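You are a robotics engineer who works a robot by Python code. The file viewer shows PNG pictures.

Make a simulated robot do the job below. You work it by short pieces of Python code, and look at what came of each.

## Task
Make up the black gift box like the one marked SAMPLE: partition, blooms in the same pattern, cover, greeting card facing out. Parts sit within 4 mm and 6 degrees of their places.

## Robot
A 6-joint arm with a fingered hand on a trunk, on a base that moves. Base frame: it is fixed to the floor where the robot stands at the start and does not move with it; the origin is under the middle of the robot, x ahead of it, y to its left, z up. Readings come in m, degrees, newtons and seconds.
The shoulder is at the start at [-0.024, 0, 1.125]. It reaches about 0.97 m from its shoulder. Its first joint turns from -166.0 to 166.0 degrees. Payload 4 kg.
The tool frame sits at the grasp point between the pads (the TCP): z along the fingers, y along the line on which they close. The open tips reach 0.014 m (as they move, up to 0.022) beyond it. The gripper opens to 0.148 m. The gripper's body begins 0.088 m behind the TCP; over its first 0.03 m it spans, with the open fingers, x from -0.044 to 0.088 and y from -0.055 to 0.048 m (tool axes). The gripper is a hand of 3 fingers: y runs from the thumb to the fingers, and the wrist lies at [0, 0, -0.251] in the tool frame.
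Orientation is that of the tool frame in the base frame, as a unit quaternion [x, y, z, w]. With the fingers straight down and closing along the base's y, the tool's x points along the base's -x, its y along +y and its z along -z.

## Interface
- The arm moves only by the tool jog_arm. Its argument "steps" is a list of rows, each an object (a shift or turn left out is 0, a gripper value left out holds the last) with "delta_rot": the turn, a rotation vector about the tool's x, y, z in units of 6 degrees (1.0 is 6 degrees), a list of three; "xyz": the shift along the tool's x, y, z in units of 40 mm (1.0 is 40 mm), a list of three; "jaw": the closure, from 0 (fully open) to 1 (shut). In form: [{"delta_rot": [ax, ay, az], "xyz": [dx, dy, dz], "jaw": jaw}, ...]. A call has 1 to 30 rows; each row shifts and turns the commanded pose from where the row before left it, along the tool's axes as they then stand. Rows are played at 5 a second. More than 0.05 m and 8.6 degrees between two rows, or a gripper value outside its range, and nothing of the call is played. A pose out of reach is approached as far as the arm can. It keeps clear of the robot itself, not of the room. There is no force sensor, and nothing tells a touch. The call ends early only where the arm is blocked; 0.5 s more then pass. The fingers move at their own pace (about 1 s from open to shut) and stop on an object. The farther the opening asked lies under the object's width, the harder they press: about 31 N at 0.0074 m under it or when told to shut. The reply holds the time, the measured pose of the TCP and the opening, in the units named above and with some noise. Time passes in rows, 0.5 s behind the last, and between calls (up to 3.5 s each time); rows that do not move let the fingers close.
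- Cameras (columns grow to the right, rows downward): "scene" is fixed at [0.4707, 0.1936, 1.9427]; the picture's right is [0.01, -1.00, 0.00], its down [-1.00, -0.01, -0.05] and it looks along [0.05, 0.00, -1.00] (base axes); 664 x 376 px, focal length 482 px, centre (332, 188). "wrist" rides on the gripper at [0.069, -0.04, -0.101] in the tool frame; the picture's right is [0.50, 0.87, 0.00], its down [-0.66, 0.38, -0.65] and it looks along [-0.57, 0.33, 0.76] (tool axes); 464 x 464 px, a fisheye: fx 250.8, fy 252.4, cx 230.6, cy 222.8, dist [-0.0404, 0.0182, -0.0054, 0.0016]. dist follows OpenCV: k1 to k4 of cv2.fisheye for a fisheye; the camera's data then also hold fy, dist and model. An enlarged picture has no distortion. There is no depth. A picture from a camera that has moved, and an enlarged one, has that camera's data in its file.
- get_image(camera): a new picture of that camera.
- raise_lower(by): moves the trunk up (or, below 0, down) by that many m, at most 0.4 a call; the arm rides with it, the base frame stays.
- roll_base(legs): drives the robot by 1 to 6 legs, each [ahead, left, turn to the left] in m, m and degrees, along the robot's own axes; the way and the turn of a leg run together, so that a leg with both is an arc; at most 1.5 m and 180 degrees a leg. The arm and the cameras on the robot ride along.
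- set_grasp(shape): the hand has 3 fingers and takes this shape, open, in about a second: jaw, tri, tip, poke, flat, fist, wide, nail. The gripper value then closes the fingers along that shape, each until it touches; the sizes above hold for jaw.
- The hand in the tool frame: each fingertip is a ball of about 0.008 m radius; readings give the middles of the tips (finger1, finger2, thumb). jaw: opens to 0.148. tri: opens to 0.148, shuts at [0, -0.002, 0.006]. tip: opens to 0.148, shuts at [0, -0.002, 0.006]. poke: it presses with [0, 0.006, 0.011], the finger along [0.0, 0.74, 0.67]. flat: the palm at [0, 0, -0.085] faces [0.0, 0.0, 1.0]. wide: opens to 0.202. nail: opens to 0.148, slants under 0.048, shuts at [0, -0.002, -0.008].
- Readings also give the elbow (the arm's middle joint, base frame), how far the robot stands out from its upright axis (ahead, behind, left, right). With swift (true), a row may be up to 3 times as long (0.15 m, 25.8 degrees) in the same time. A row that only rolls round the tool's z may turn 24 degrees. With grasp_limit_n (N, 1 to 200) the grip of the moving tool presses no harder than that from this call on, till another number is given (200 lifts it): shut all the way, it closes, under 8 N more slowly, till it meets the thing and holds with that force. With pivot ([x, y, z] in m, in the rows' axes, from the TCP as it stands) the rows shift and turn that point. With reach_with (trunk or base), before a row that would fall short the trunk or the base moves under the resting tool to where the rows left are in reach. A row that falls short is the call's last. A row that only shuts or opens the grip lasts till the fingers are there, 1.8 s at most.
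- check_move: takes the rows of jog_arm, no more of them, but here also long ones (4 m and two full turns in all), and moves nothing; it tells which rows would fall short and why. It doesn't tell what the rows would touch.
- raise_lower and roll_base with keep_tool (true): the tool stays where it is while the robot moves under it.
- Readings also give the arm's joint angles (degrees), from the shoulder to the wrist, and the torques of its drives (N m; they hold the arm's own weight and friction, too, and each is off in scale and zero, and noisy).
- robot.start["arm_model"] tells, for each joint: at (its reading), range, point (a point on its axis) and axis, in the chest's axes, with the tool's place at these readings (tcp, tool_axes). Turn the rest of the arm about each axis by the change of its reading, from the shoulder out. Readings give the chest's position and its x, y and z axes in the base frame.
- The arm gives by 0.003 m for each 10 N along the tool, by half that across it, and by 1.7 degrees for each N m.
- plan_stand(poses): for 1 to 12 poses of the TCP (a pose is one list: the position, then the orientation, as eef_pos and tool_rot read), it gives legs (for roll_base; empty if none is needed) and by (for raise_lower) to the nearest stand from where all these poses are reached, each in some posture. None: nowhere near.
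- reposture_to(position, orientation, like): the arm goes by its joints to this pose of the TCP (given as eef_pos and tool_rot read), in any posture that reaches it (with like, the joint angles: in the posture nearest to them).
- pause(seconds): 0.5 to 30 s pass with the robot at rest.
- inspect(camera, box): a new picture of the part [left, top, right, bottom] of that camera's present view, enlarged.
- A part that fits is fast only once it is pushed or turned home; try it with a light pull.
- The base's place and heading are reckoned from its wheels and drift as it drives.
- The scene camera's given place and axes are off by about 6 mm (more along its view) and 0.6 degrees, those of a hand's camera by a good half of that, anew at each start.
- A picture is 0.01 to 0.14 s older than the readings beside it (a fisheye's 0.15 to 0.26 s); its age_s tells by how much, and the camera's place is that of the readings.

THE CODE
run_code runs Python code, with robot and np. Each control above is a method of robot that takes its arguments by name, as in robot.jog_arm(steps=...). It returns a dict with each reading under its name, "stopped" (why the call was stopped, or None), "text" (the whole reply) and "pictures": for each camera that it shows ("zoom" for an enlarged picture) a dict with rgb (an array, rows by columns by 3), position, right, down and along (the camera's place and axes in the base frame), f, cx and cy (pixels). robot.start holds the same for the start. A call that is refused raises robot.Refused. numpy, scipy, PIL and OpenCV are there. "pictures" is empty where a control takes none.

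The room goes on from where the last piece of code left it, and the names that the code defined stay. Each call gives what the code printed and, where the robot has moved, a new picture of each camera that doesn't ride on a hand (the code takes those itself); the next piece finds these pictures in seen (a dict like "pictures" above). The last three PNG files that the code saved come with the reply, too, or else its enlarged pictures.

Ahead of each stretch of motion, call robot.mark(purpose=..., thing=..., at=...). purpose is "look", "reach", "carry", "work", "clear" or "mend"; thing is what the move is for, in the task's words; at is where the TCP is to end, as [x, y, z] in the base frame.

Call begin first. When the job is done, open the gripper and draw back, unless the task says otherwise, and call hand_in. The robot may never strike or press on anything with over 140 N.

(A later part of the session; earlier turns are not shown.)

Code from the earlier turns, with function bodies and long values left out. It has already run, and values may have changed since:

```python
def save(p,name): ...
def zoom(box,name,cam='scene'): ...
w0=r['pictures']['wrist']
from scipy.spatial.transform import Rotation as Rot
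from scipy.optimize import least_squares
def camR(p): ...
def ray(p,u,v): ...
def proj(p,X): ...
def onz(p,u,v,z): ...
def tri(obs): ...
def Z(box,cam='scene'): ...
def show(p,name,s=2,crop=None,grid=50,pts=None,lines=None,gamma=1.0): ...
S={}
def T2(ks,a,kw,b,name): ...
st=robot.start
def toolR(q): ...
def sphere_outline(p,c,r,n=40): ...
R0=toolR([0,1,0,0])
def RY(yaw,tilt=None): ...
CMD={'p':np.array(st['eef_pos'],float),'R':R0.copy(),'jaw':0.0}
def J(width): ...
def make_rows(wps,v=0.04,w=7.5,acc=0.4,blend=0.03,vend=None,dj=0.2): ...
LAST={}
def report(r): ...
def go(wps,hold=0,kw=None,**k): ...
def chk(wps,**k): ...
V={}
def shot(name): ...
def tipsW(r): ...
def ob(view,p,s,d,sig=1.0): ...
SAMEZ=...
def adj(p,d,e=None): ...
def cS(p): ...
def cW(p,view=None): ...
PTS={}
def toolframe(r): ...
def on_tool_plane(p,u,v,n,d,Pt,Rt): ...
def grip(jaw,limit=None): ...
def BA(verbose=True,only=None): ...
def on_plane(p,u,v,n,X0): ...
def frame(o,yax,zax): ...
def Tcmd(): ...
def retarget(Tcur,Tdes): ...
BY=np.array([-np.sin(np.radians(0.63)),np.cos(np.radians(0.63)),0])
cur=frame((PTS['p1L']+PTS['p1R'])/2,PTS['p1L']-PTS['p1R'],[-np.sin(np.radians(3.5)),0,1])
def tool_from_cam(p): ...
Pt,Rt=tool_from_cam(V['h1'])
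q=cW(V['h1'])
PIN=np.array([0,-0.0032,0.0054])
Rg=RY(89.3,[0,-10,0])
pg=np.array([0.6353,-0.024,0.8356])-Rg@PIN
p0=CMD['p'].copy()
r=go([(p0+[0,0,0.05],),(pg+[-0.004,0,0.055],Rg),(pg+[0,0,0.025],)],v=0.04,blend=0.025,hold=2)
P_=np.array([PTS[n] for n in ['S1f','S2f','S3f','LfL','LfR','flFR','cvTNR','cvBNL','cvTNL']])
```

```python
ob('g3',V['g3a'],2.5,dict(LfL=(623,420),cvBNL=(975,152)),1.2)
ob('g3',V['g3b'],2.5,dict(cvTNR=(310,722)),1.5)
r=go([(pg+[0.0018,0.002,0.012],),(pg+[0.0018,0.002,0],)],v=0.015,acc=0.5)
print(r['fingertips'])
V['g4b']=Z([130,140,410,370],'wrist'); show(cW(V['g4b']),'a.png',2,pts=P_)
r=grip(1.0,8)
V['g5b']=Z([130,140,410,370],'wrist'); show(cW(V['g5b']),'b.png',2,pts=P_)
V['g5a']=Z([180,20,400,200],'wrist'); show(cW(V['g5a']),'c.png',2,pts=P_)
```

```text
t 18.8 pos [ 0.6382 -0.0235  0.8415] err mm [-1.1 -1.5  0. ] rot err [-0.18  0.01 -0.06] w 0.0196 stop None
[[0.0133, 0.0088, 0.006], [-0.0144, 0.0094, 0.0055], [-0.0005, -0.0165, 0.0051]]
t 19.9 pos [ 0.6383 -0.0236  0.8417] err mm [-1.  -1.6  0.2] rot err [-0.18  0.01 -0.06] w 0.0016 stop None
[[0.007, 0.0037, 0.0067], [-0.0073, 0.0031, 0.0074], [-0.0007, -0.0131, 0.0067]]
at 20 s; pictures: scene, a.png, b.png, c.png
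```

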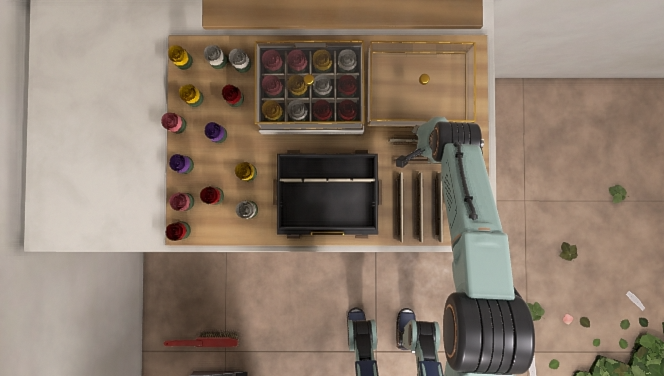

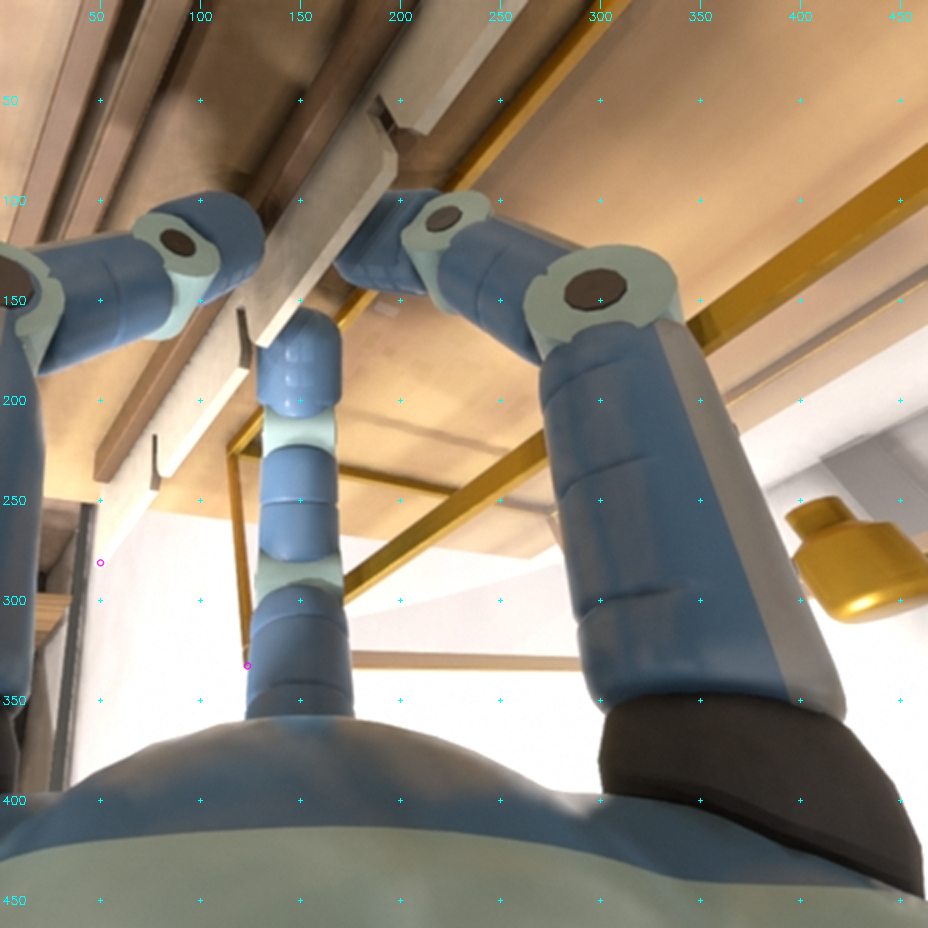

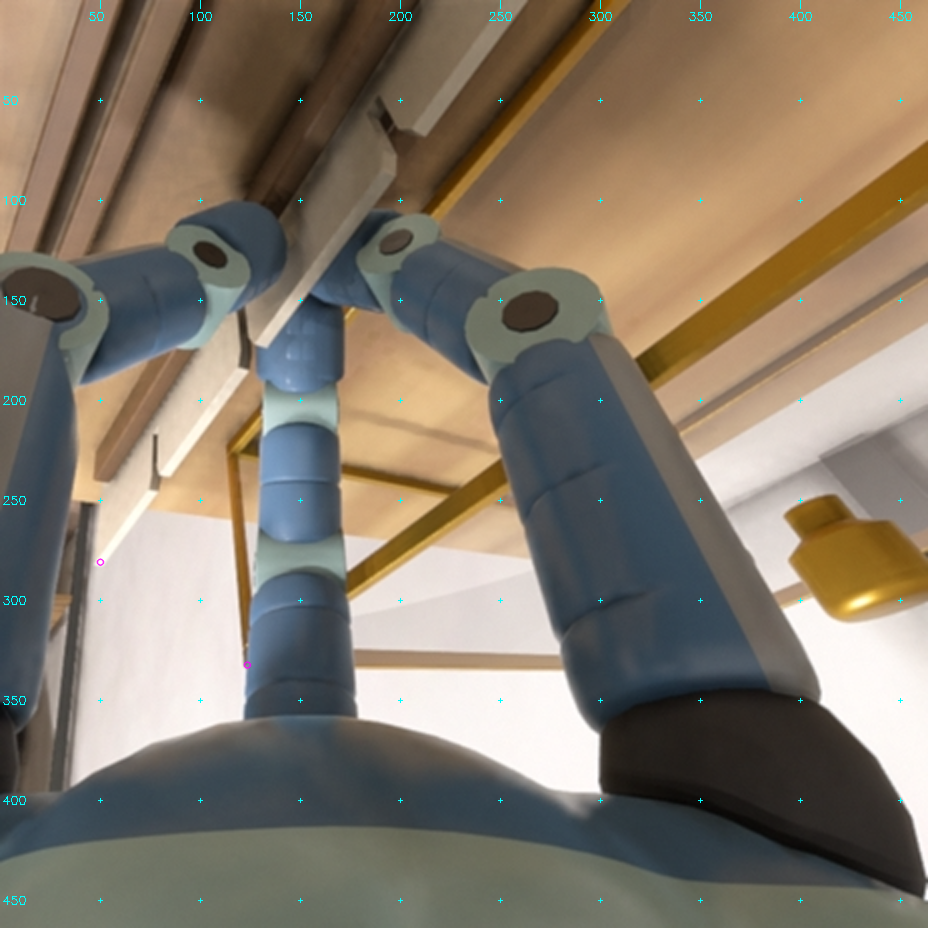

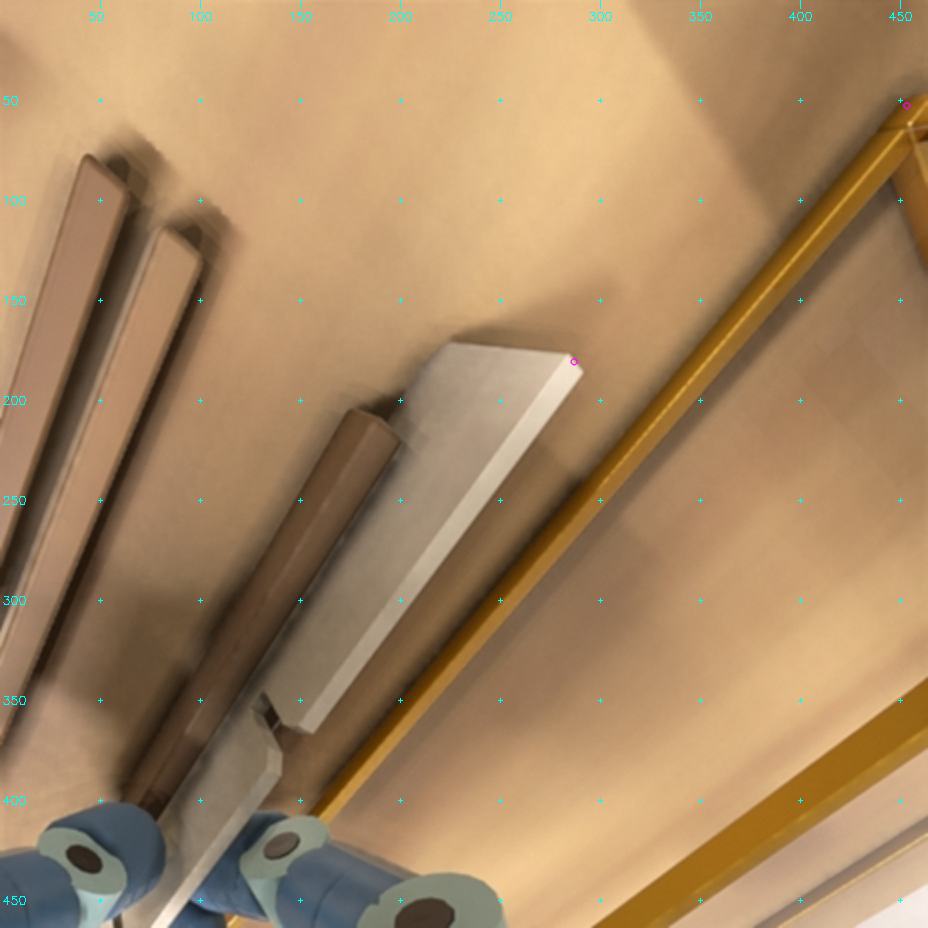

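```python
robot.mark(purpose='carry',thing='long partition strip into the near guides',at=[0.489,0.225,0.845])
p0=CMD['p'].copy()
r=go([(p0+[-0.001,0,0.016],),(p0+[-0.004,0,0.04],RY(89.3,[0,-4,0]))],v=0.012,w=3,acc=0.4,blend=0.005,hold=1,kw=dict(grasp_limit_n=15))
print(r['fingertips'])
V['g6b']=Z([130,140,410,370],'wrist'); show(cW(V['g6b']),'b.png',2,pts=P_)
V['g6a']=Z([180,20,400,200],'wrist'); show(cW(V['g6a']),'c.png',2,pts=P_)
```

```text
t 21.5 pos [ 0.6339 -0.0232  0.8822] err mm [-1.4 -1.2  0.7] rot err [ 0.11  0.03 -0.13] w 0.0022 stop None
[[0.0049, 0.0037, 0.0059], [-0.0058, 0.0041, 0.0045], [0.0003, -0.0101, 0.0052]]
at 21 s; pictures: scene, b.png, c.png
```

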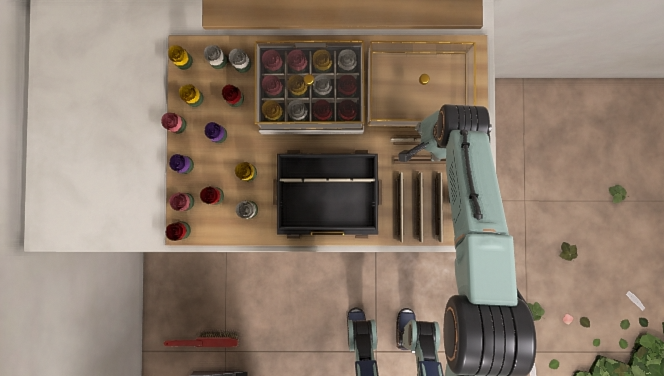

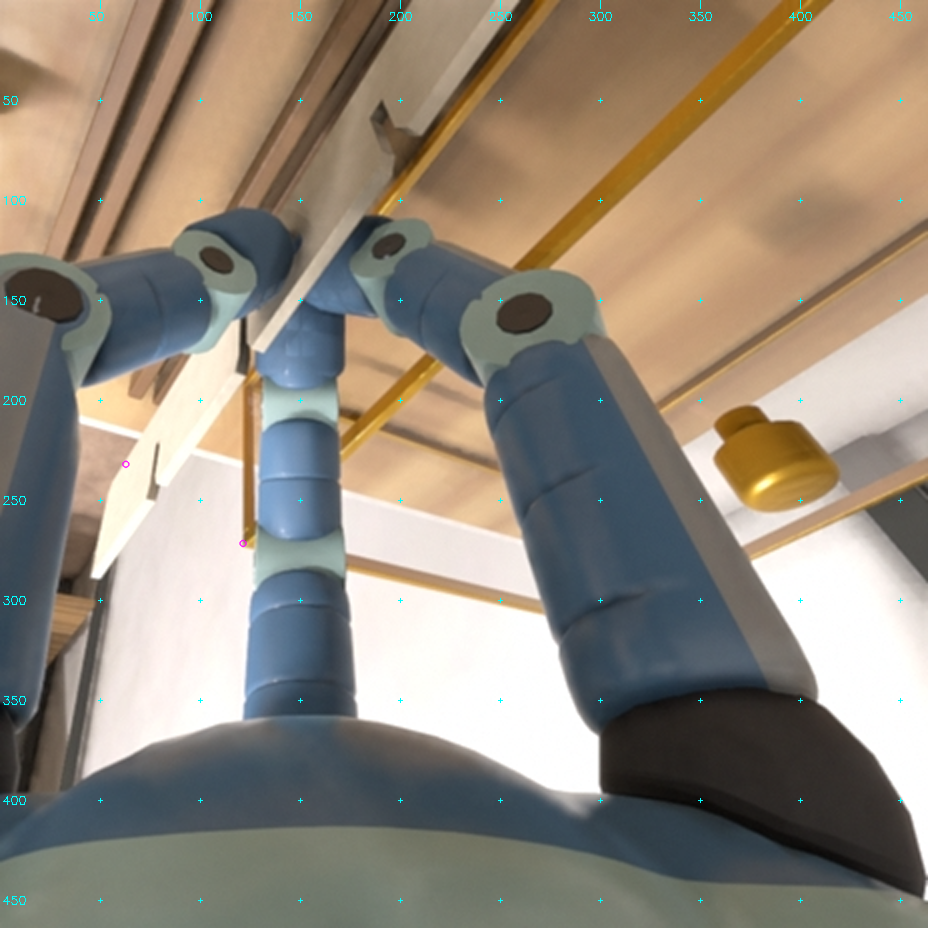

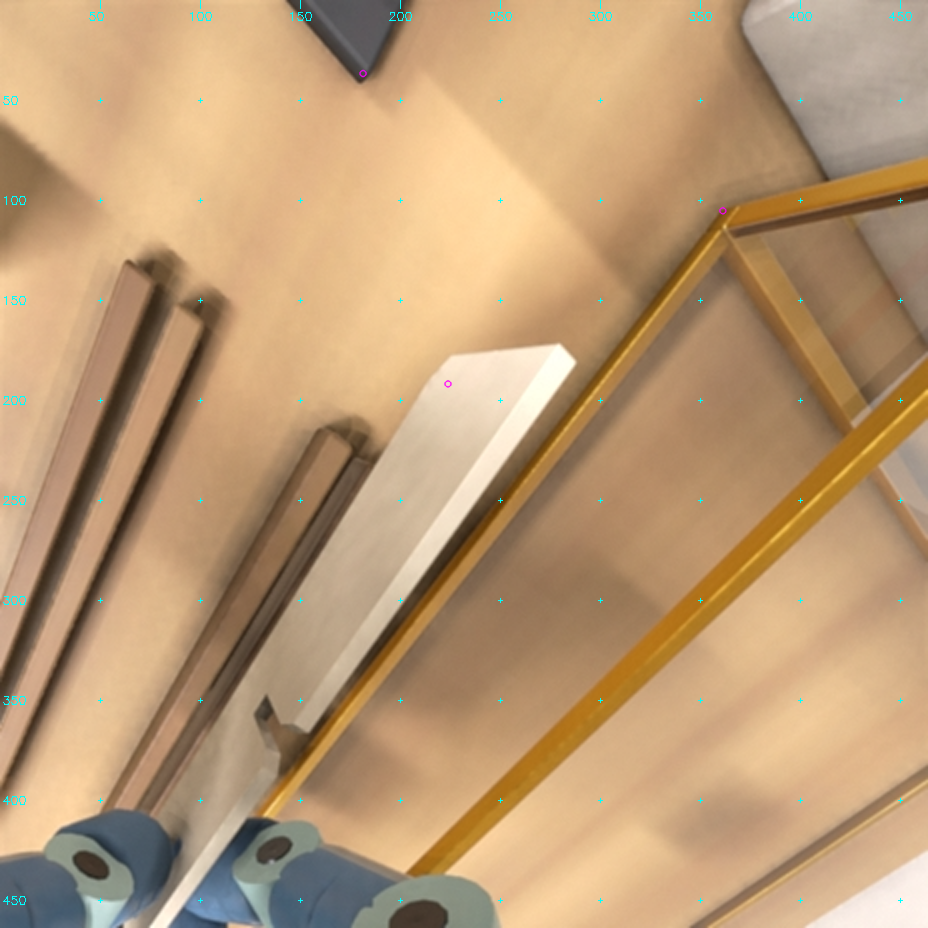

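```python
V['g6c']=Z([270,10,400,140],'wrist'); V['g6d']=Z([130,215,240,325],'wrist')
show(V['g6c'],'a.png',2.5); show(V['g6d'],'b.png',2.5,gamma=1.5)
```

```text
at 21 s; pictures: a.png, b.png
```

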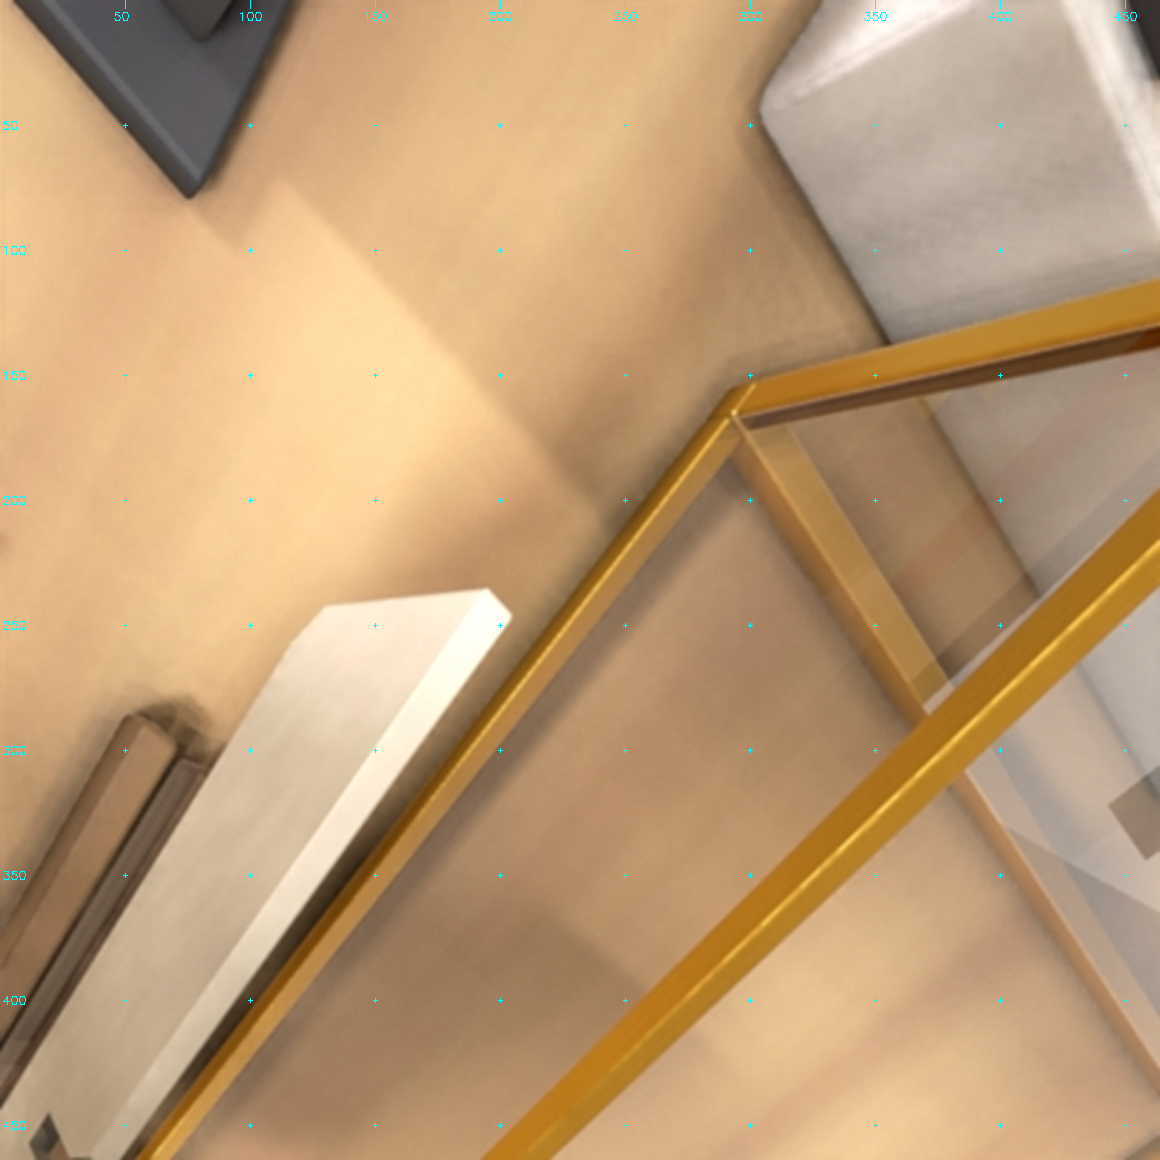

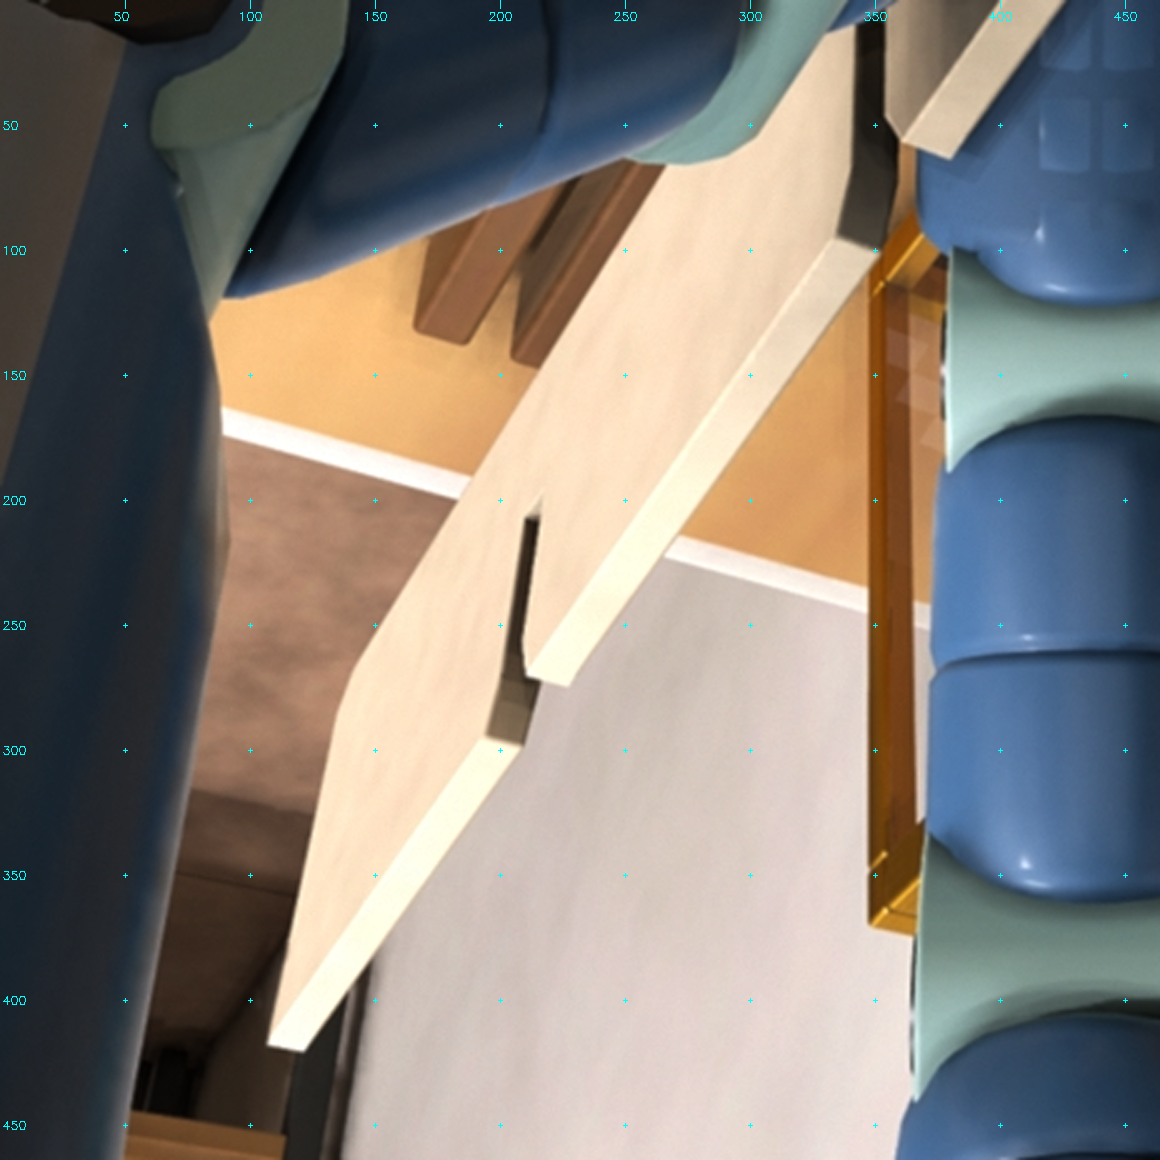

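```python
def Tof(x,T0):
    T=np.eye(4); T[:3,:3]=Rot.from_rotvec(x[3:]).as_matrix(); T[:3,3]=x[:3]; return T0@T
def ap(T,X): X=np.atleast_2d(X); return X@T[:3,:3].T+T[:3,3]
def fit_pose(obs,T0,extra=None):
    "obs: list of (calibrated picture, model point, u, v)"
    def res(x):
        T=Tof(x,T0); r=[(proj(p,ap(T,X))[0]-[u,v]) for p,X,u,v in obs]
        r=np.concatenate(r+[x[:3]/0.05,x[3:]/0.5])
        return np.r_[r,extra(T)] if extra else r
    s=least_squares(res,np.zeros(6),x_scale=1e-3); T=Tof(s.x,T0)
    sd=np.sqrt(np.diag(np.linalg.inv(s.jac.T@s.jac)))
    print('fit rms %.2f px'%np.sqrt((s.fun[:2*len(obs)]**2).mean()),'sd mm',np.round(sd[:3]*1e3,2),'deg',np.round(np.degrees(sd[3:]),2)); return T
def Ttool(p):
    P,R=tool_from_cam(p); T=np.eye(4); T[:3,:3]=R; T[:3,3]=P; return T
def desc(T,n=''): print(n,T[:3,3],'rot xyz',np.round(Rot.from_matrix(T[:3,:3]).as_euler('xyz',degrees=True),2))
h=0.1076;t=0.0015;c=-0.0302
MA=[(-t,h,0),(t,h,0),(-t,h,c)]; MB=[(-t,-h,0),(t,-h,0),(-t,-h,c),(-t,0.004,0),(t,0.004,0),(-t,-0.004,0),(t,-0.004,0)]
def long_obs(pa,pb,A,B): return [(cW(pa),X,u/2.5,v/2.5) for X,(u,v) in zip(MA,A)]+[(cW(pb),X,u/2.5,v/2.5) for X,(u,v) in zip(MB,B)]
T1=fit_pose(long_obs(V['p1a'],V['p1b'],[(494,582),(522,610),(358,612)],[(267,991),(301,1001),(377,667),(890,119),(937,142),(826,215),(868,236)]),cur); desc(T1,'strip1 at p1')
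H1=np.linalg.inv(Ttool(V['p1a']))@T1; desc(H1,'in hand')
T2_=fit_pose(long_obs(V['g6c'],V['g6d'],[(487,589),(513,617),(324,606)],[(268,1044),(305,1052),(336,712),(903,141),(950,158),(836,237),(879,250)]),Ttool(V['g6c'])@H1); desc(T2_,'strip2')
H2=np.linalg.inv(Ttool(V['g6c']))@T2_; desc(H2,'in hand')
print([ (n,PTS[n]) for n in ('rNLn','rNLf','rNRn','rNRf')])
```

```text
fit rms 1.40 px sd mm [0.06 0.07 0.09] deg [0.07 0.33 0.05]
strip1 at p1 [0.5369 0.2069 0.9008] rot xyz [ 0.75 -3.29  0.98]
in hand [-0.0173 -0.0038 -0.0051] rot xyz [-179.13    3.18   89.93]
fit rms 0.86 px sd mm [0.06 0.07 0.09] deg [0.07 0.34 0.05]
strip2 [ 0.631  -0.0395  0.8894] rot xyz [-0.93 -0.93  0.91]
in hand [-0.0173 -0.0029 -0.0062] rot xyz [179.16  -3.13  89.78]
[('rNLn', array([0.4805, 0.3137, 0.8503])), ('rNLf', array([0.4878, 0.3134, 0.8504])), ('rNRn', array([0.4827, 0.1036, 0.8503])), ('rNRf', array([0.4898, 0.1037, 0.8503]))]
at 21 s; pictures: none, as the robot has not moved
```

```python
def tool_for(Tdes,H):
    T=Tdes@np.linalg.inv(H); return T[:3,3].copy(),T[:3,:3].copy()
des=frame([0.4852,0.2086,0.894],BY,[0,0,1])
p,R=tool_for(des,H2); p+=[0.001,0,-0.0003]; print(p)
p0=CMD['p'].copy()
r=go([(p0+[-0.012,0.01,0.022],),(p+[0,0,0.016],R),(p,)],v=0.035,blend=0.015,acc=0.25,hold=2)
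V['p4a']=Z([270,10,400,140],'wrist'); V['p4b']=Z([130,215,240,325],'wrist')
show(V['p4a'],'a.png',2.5,gamma=0.55); show(V['p4b'],'b.png',2.5,gamma=0.55)
S['p4z']=Z([273,170,383,232]); show(S['p4z'],'c.png',2,gamma=0.7)
```

```text
[0.4893 0.226  0.888 ]
t 24.3 pos [0.4874 0.2254 0.8885] err mm [-1.9 -0.6  0.5] rot err [0.35 0.12 0.11] w 0.0022 stop None
at 24 s; pictures: scene, a.png, b.png, c.png
```

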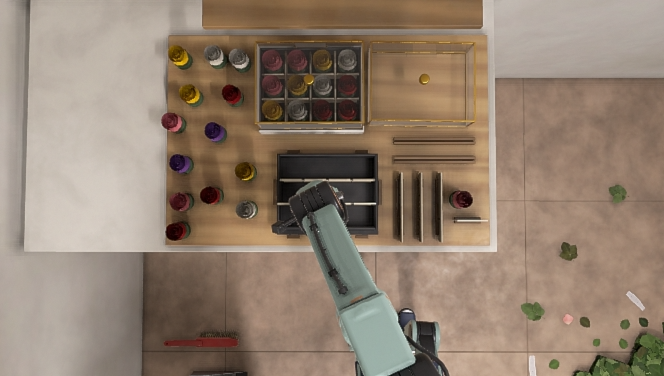

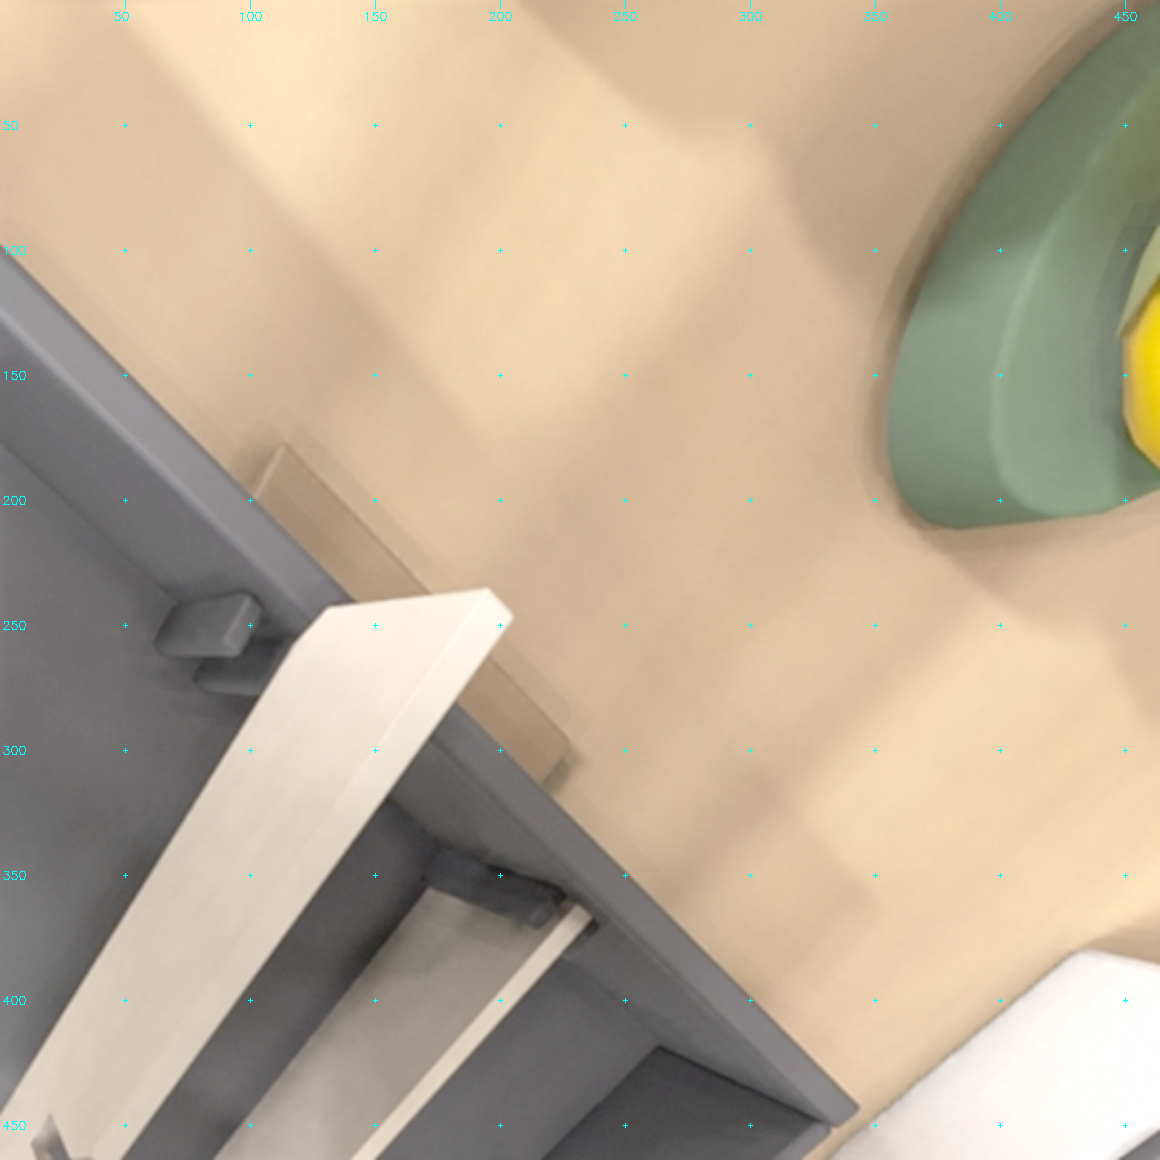

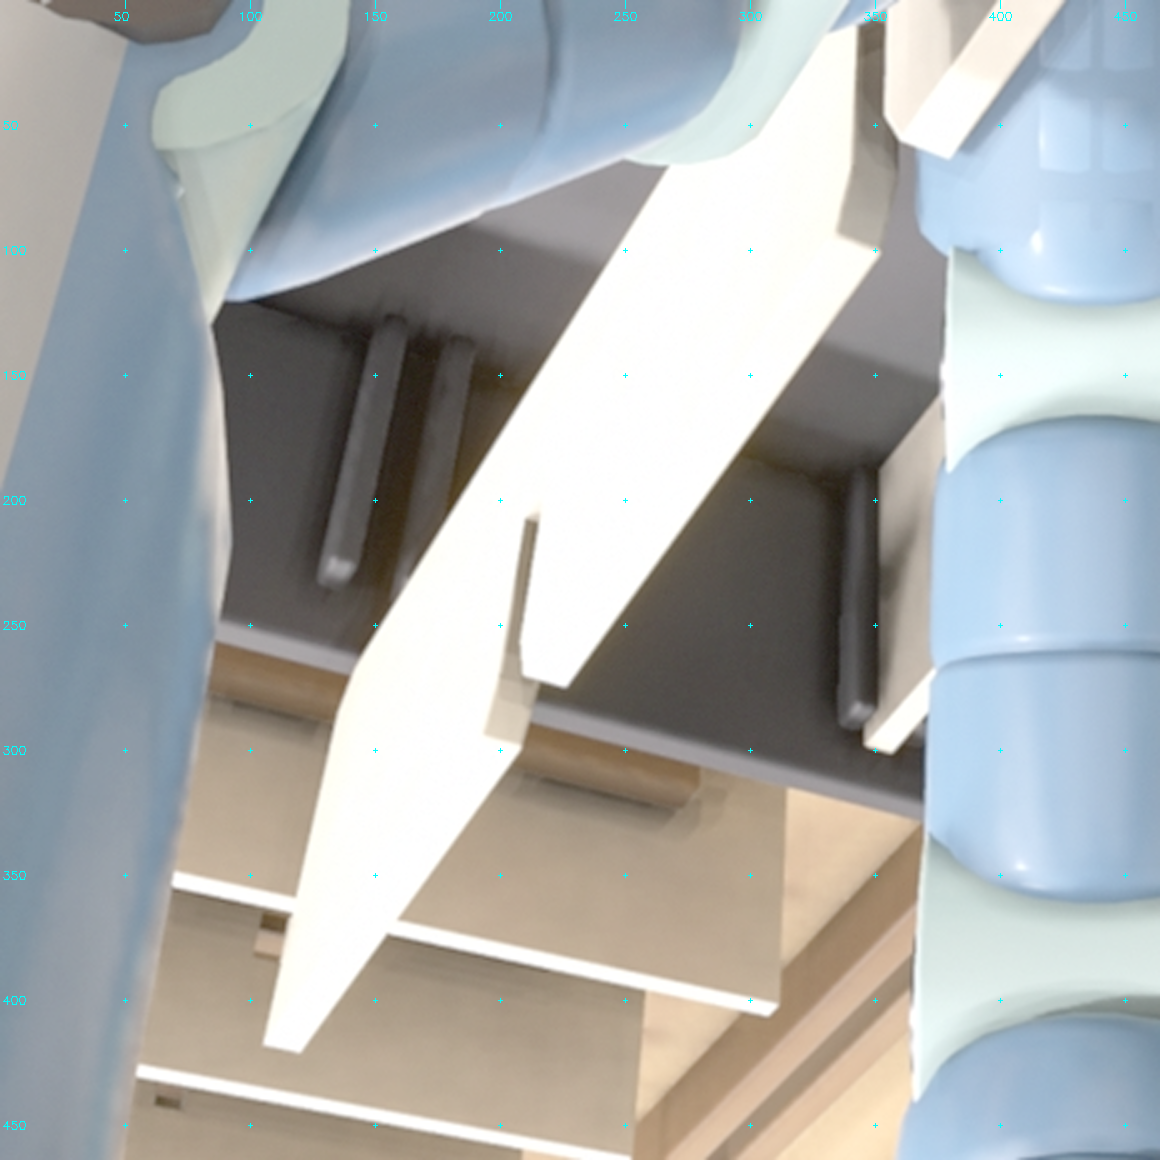

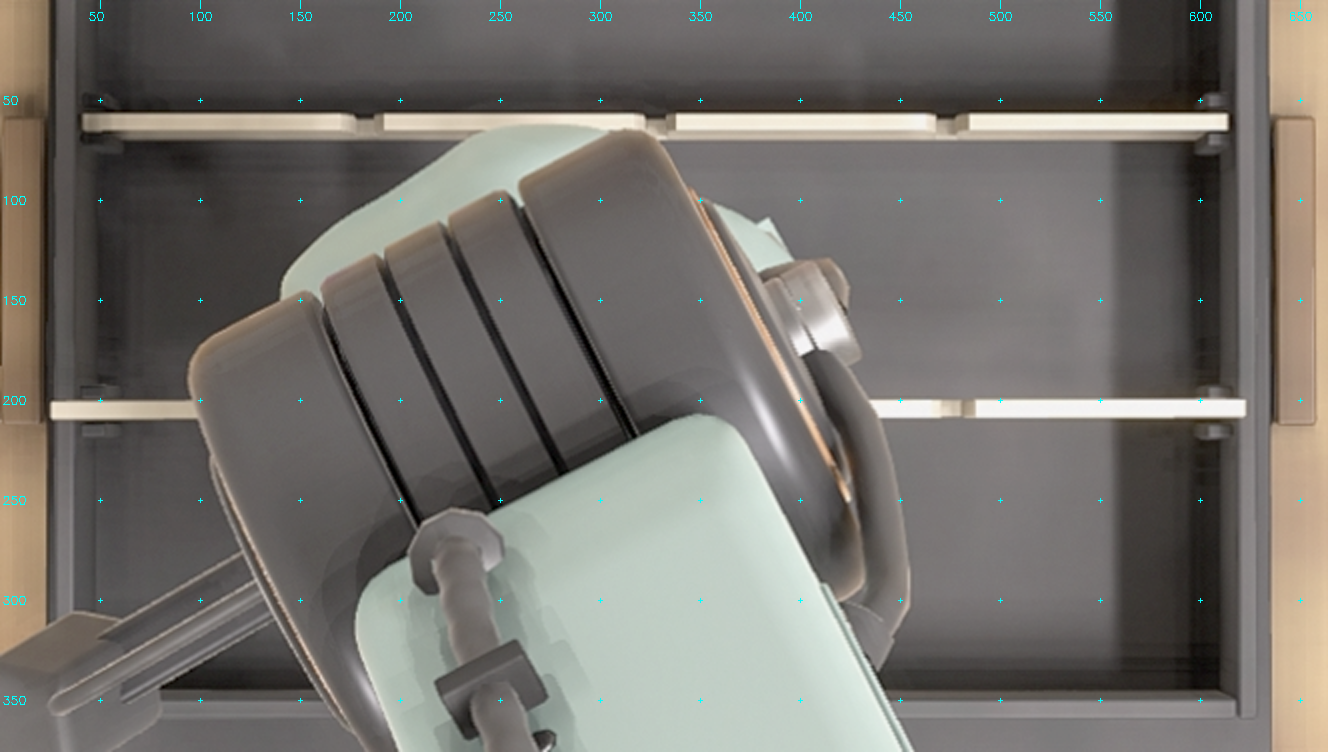

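```python
ob('p4',V['p4a'],2.5,dict(wFL=(859,1108),p4L=(501,603),rNLn=(243,622),AL=(584,911)))
ob('p4',V['p4b'],2.5,dict(p4R=(283,1049),rNRn=(337,571),rFRn=(857,714),AR=(879,749),S1f=(774,1009)))
ob('S',S['p4z'],2,dict(p4L=(51,409),p4R=(1245,407),AL=(83,121),AR=(1228,121),wNR=(1256,717)))
SAMEZ.append(['AL','AR'])
BA(only=['p4','rN','A','w'])
mid=(PTS['p4L']+PTS['p4R'])/2; g=np.mean([PTS[n] for n in ('rNLn','rNLf','rNRn','rNRf')],0); print(mid,g)
```

```text
rms 0.5463068195659151 
S [ 2.1113 -3.7284 -1.0719] [-0.1587 -0.3315 -0.2723] 
W [-1.3384  1.3902  3.0271] [-0.0466  0.2152 -0.0026] sd [0.7376 1.4345 1.5892] [0.0994 0.1115 0.1181]
g1 [ 0.69  0.44 -0.79] [ 0.04  0.03 -0.01]
g2 [-0.38  0.42 -0.01] [-0.05  0.    0.06]
g3 [ 0.29 -0.44 -0.36] [-0.01 -0.02 -0.02]
h1 [-0.74 -0.35  1.26] [ 0.02  0.04 -0.02]
p1 [ 0.53 -0.2  -0.88] [ 0.15 -0.07  0.05]
p2 [-0.63  0.06  0.95] [ 0.    0.05 -0.05]
p4 [ 0.08 -0.12  0.01] [-0.01 -0.02  0.02]
w0 [0.05 0.23 0.09] [ 0.05 -0.12 -0.  ]
AL [0.5384 0.3166 0.8508] [0.9 0.9 2.1]
AR [0.5408 0.1014 0.8508] [0.7 0.7 2.1]
p4L [0.4839 0.3166 0.8941] [0.9 0.9 2.2]
p4R [0.4866 0.1015 0.8935] [0.7 0.7 2.1]
rNLf [0.4875 0.3135 0.8493] [0.9 0.9 2.1]
rNLn [0.4802 0.314  0.8492] [0.9 0.9 2.1]
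rNRf [0.4896 0.1037 0.8492] [0.7 0.7 2.1]
rNRn [0.4824 0.1036 0.8492] [0.7 0.7 2.1]
wFL [0.5961 0.3216 0.8543] [1.  0.9 2.1]
wFR [0.5982 0.0974 0.8545] [0.7 0.7 2.1]
wNL [0.4271 0.3194 0.8545] [1.  1.  2.1]
wNR [0.4291 0.0958 0.8546] [0.7 0.7 2.1]
[0.4852 0.209  0.8938] [0.4849 0.2087 0.8492]
at 24 s; pictures: none, as the robot has not moved
```

```python
p0=CMD['p'].copy()
r=go([(p0+[-0.0006,-0.0002,-0.012],),(p0+[-0.001,-0.0003,-0.0435],)],v=0.009,acc=0.5)
print(r['fingertips'])
V['p5a']=Z([270,10,400,140],'wrist'); V['p5b']=Z([130,215,240,325],'wrist')
show(V['p5a'],'a.png',1.5,gamma=0.55); show(V['p5b'],'b.png',1.5,gamma=0.55)
for n in ('S1f','S1n','S2f','S2n','S3f','S3n','cardL','cardR'): print(n,PTS[n])
```

```text
t 26.0 pos [0.4863 0.2262 0.8537] err mm [-2.   0.5  9.2] rot err [ 0.1  -0.28  0.26] w 0.0029 stop None
[[0.0041, 0.0036, 0.0043], [-0.0058, 0.0041, 0.0045], [0.0, -0.0088, 0.0047]]
S1f [0.5588 0.039  0.846 ]
S1n [0.3995 0.0373 0.8457]
S2f [ 0.5592 -0.0062  0.8458]
S2n [ 0.4002 -0.0077  0.8458]
S3f [ 0.5596 -0.0512  0.8458]
S3n [ 0.4008 -0.0528  0.8456]
cardL [ 0.4506 -0.0832  0.8615]
cardR [ 0.4512 -0.1513  0.8616]
at 26 s; pictures: scene, a.png, b.png
```

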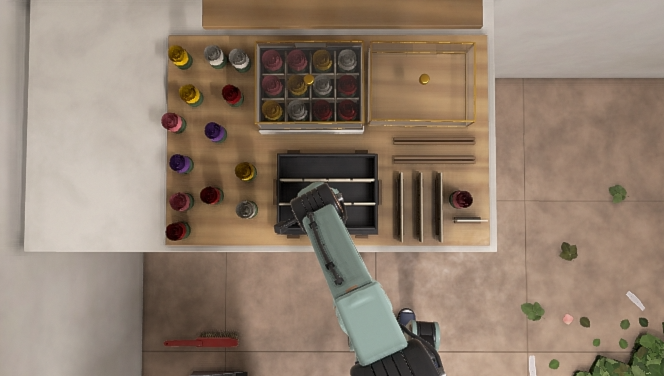

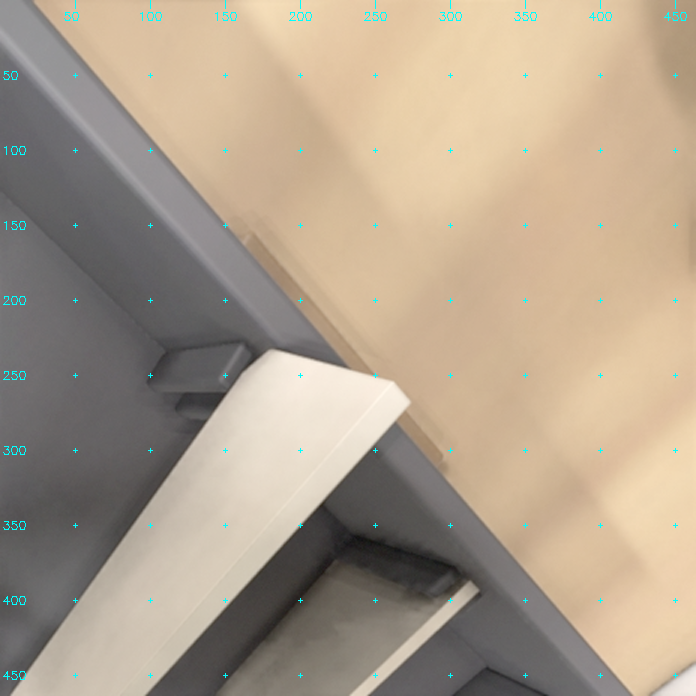

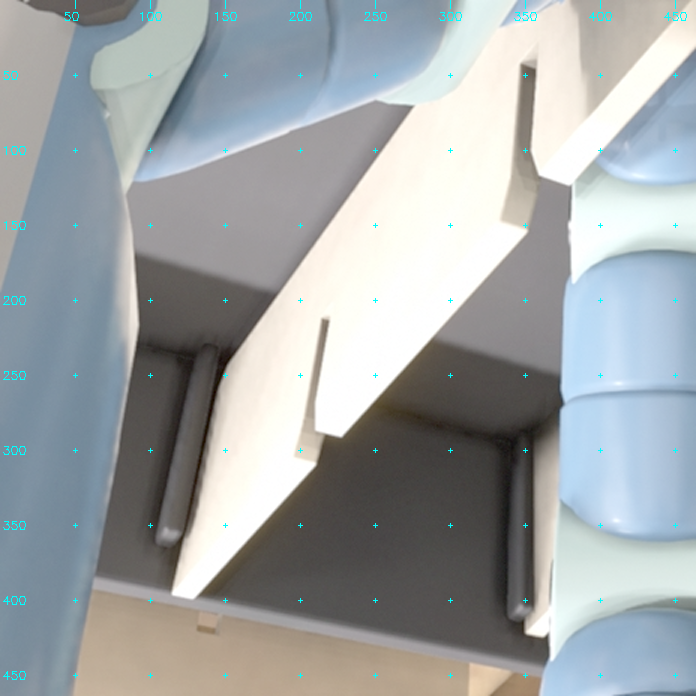

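```python
print(LAST['joint torques'])
show(V['p5a'],'a.png',2.5,gamma=0.55); show(V['p5b'],'b.png',2.5,gamma=0.8)
S['p5z']=Z([273,170,383,232]); show(S['p5z'],'c.png',2,gamma=0.7)
```

```text
[1.13, -9.72, 1.0, -0.83, -0.26, -0.19, -0.11]
at 26 s; pictures: a.png, b.png, c.png
```

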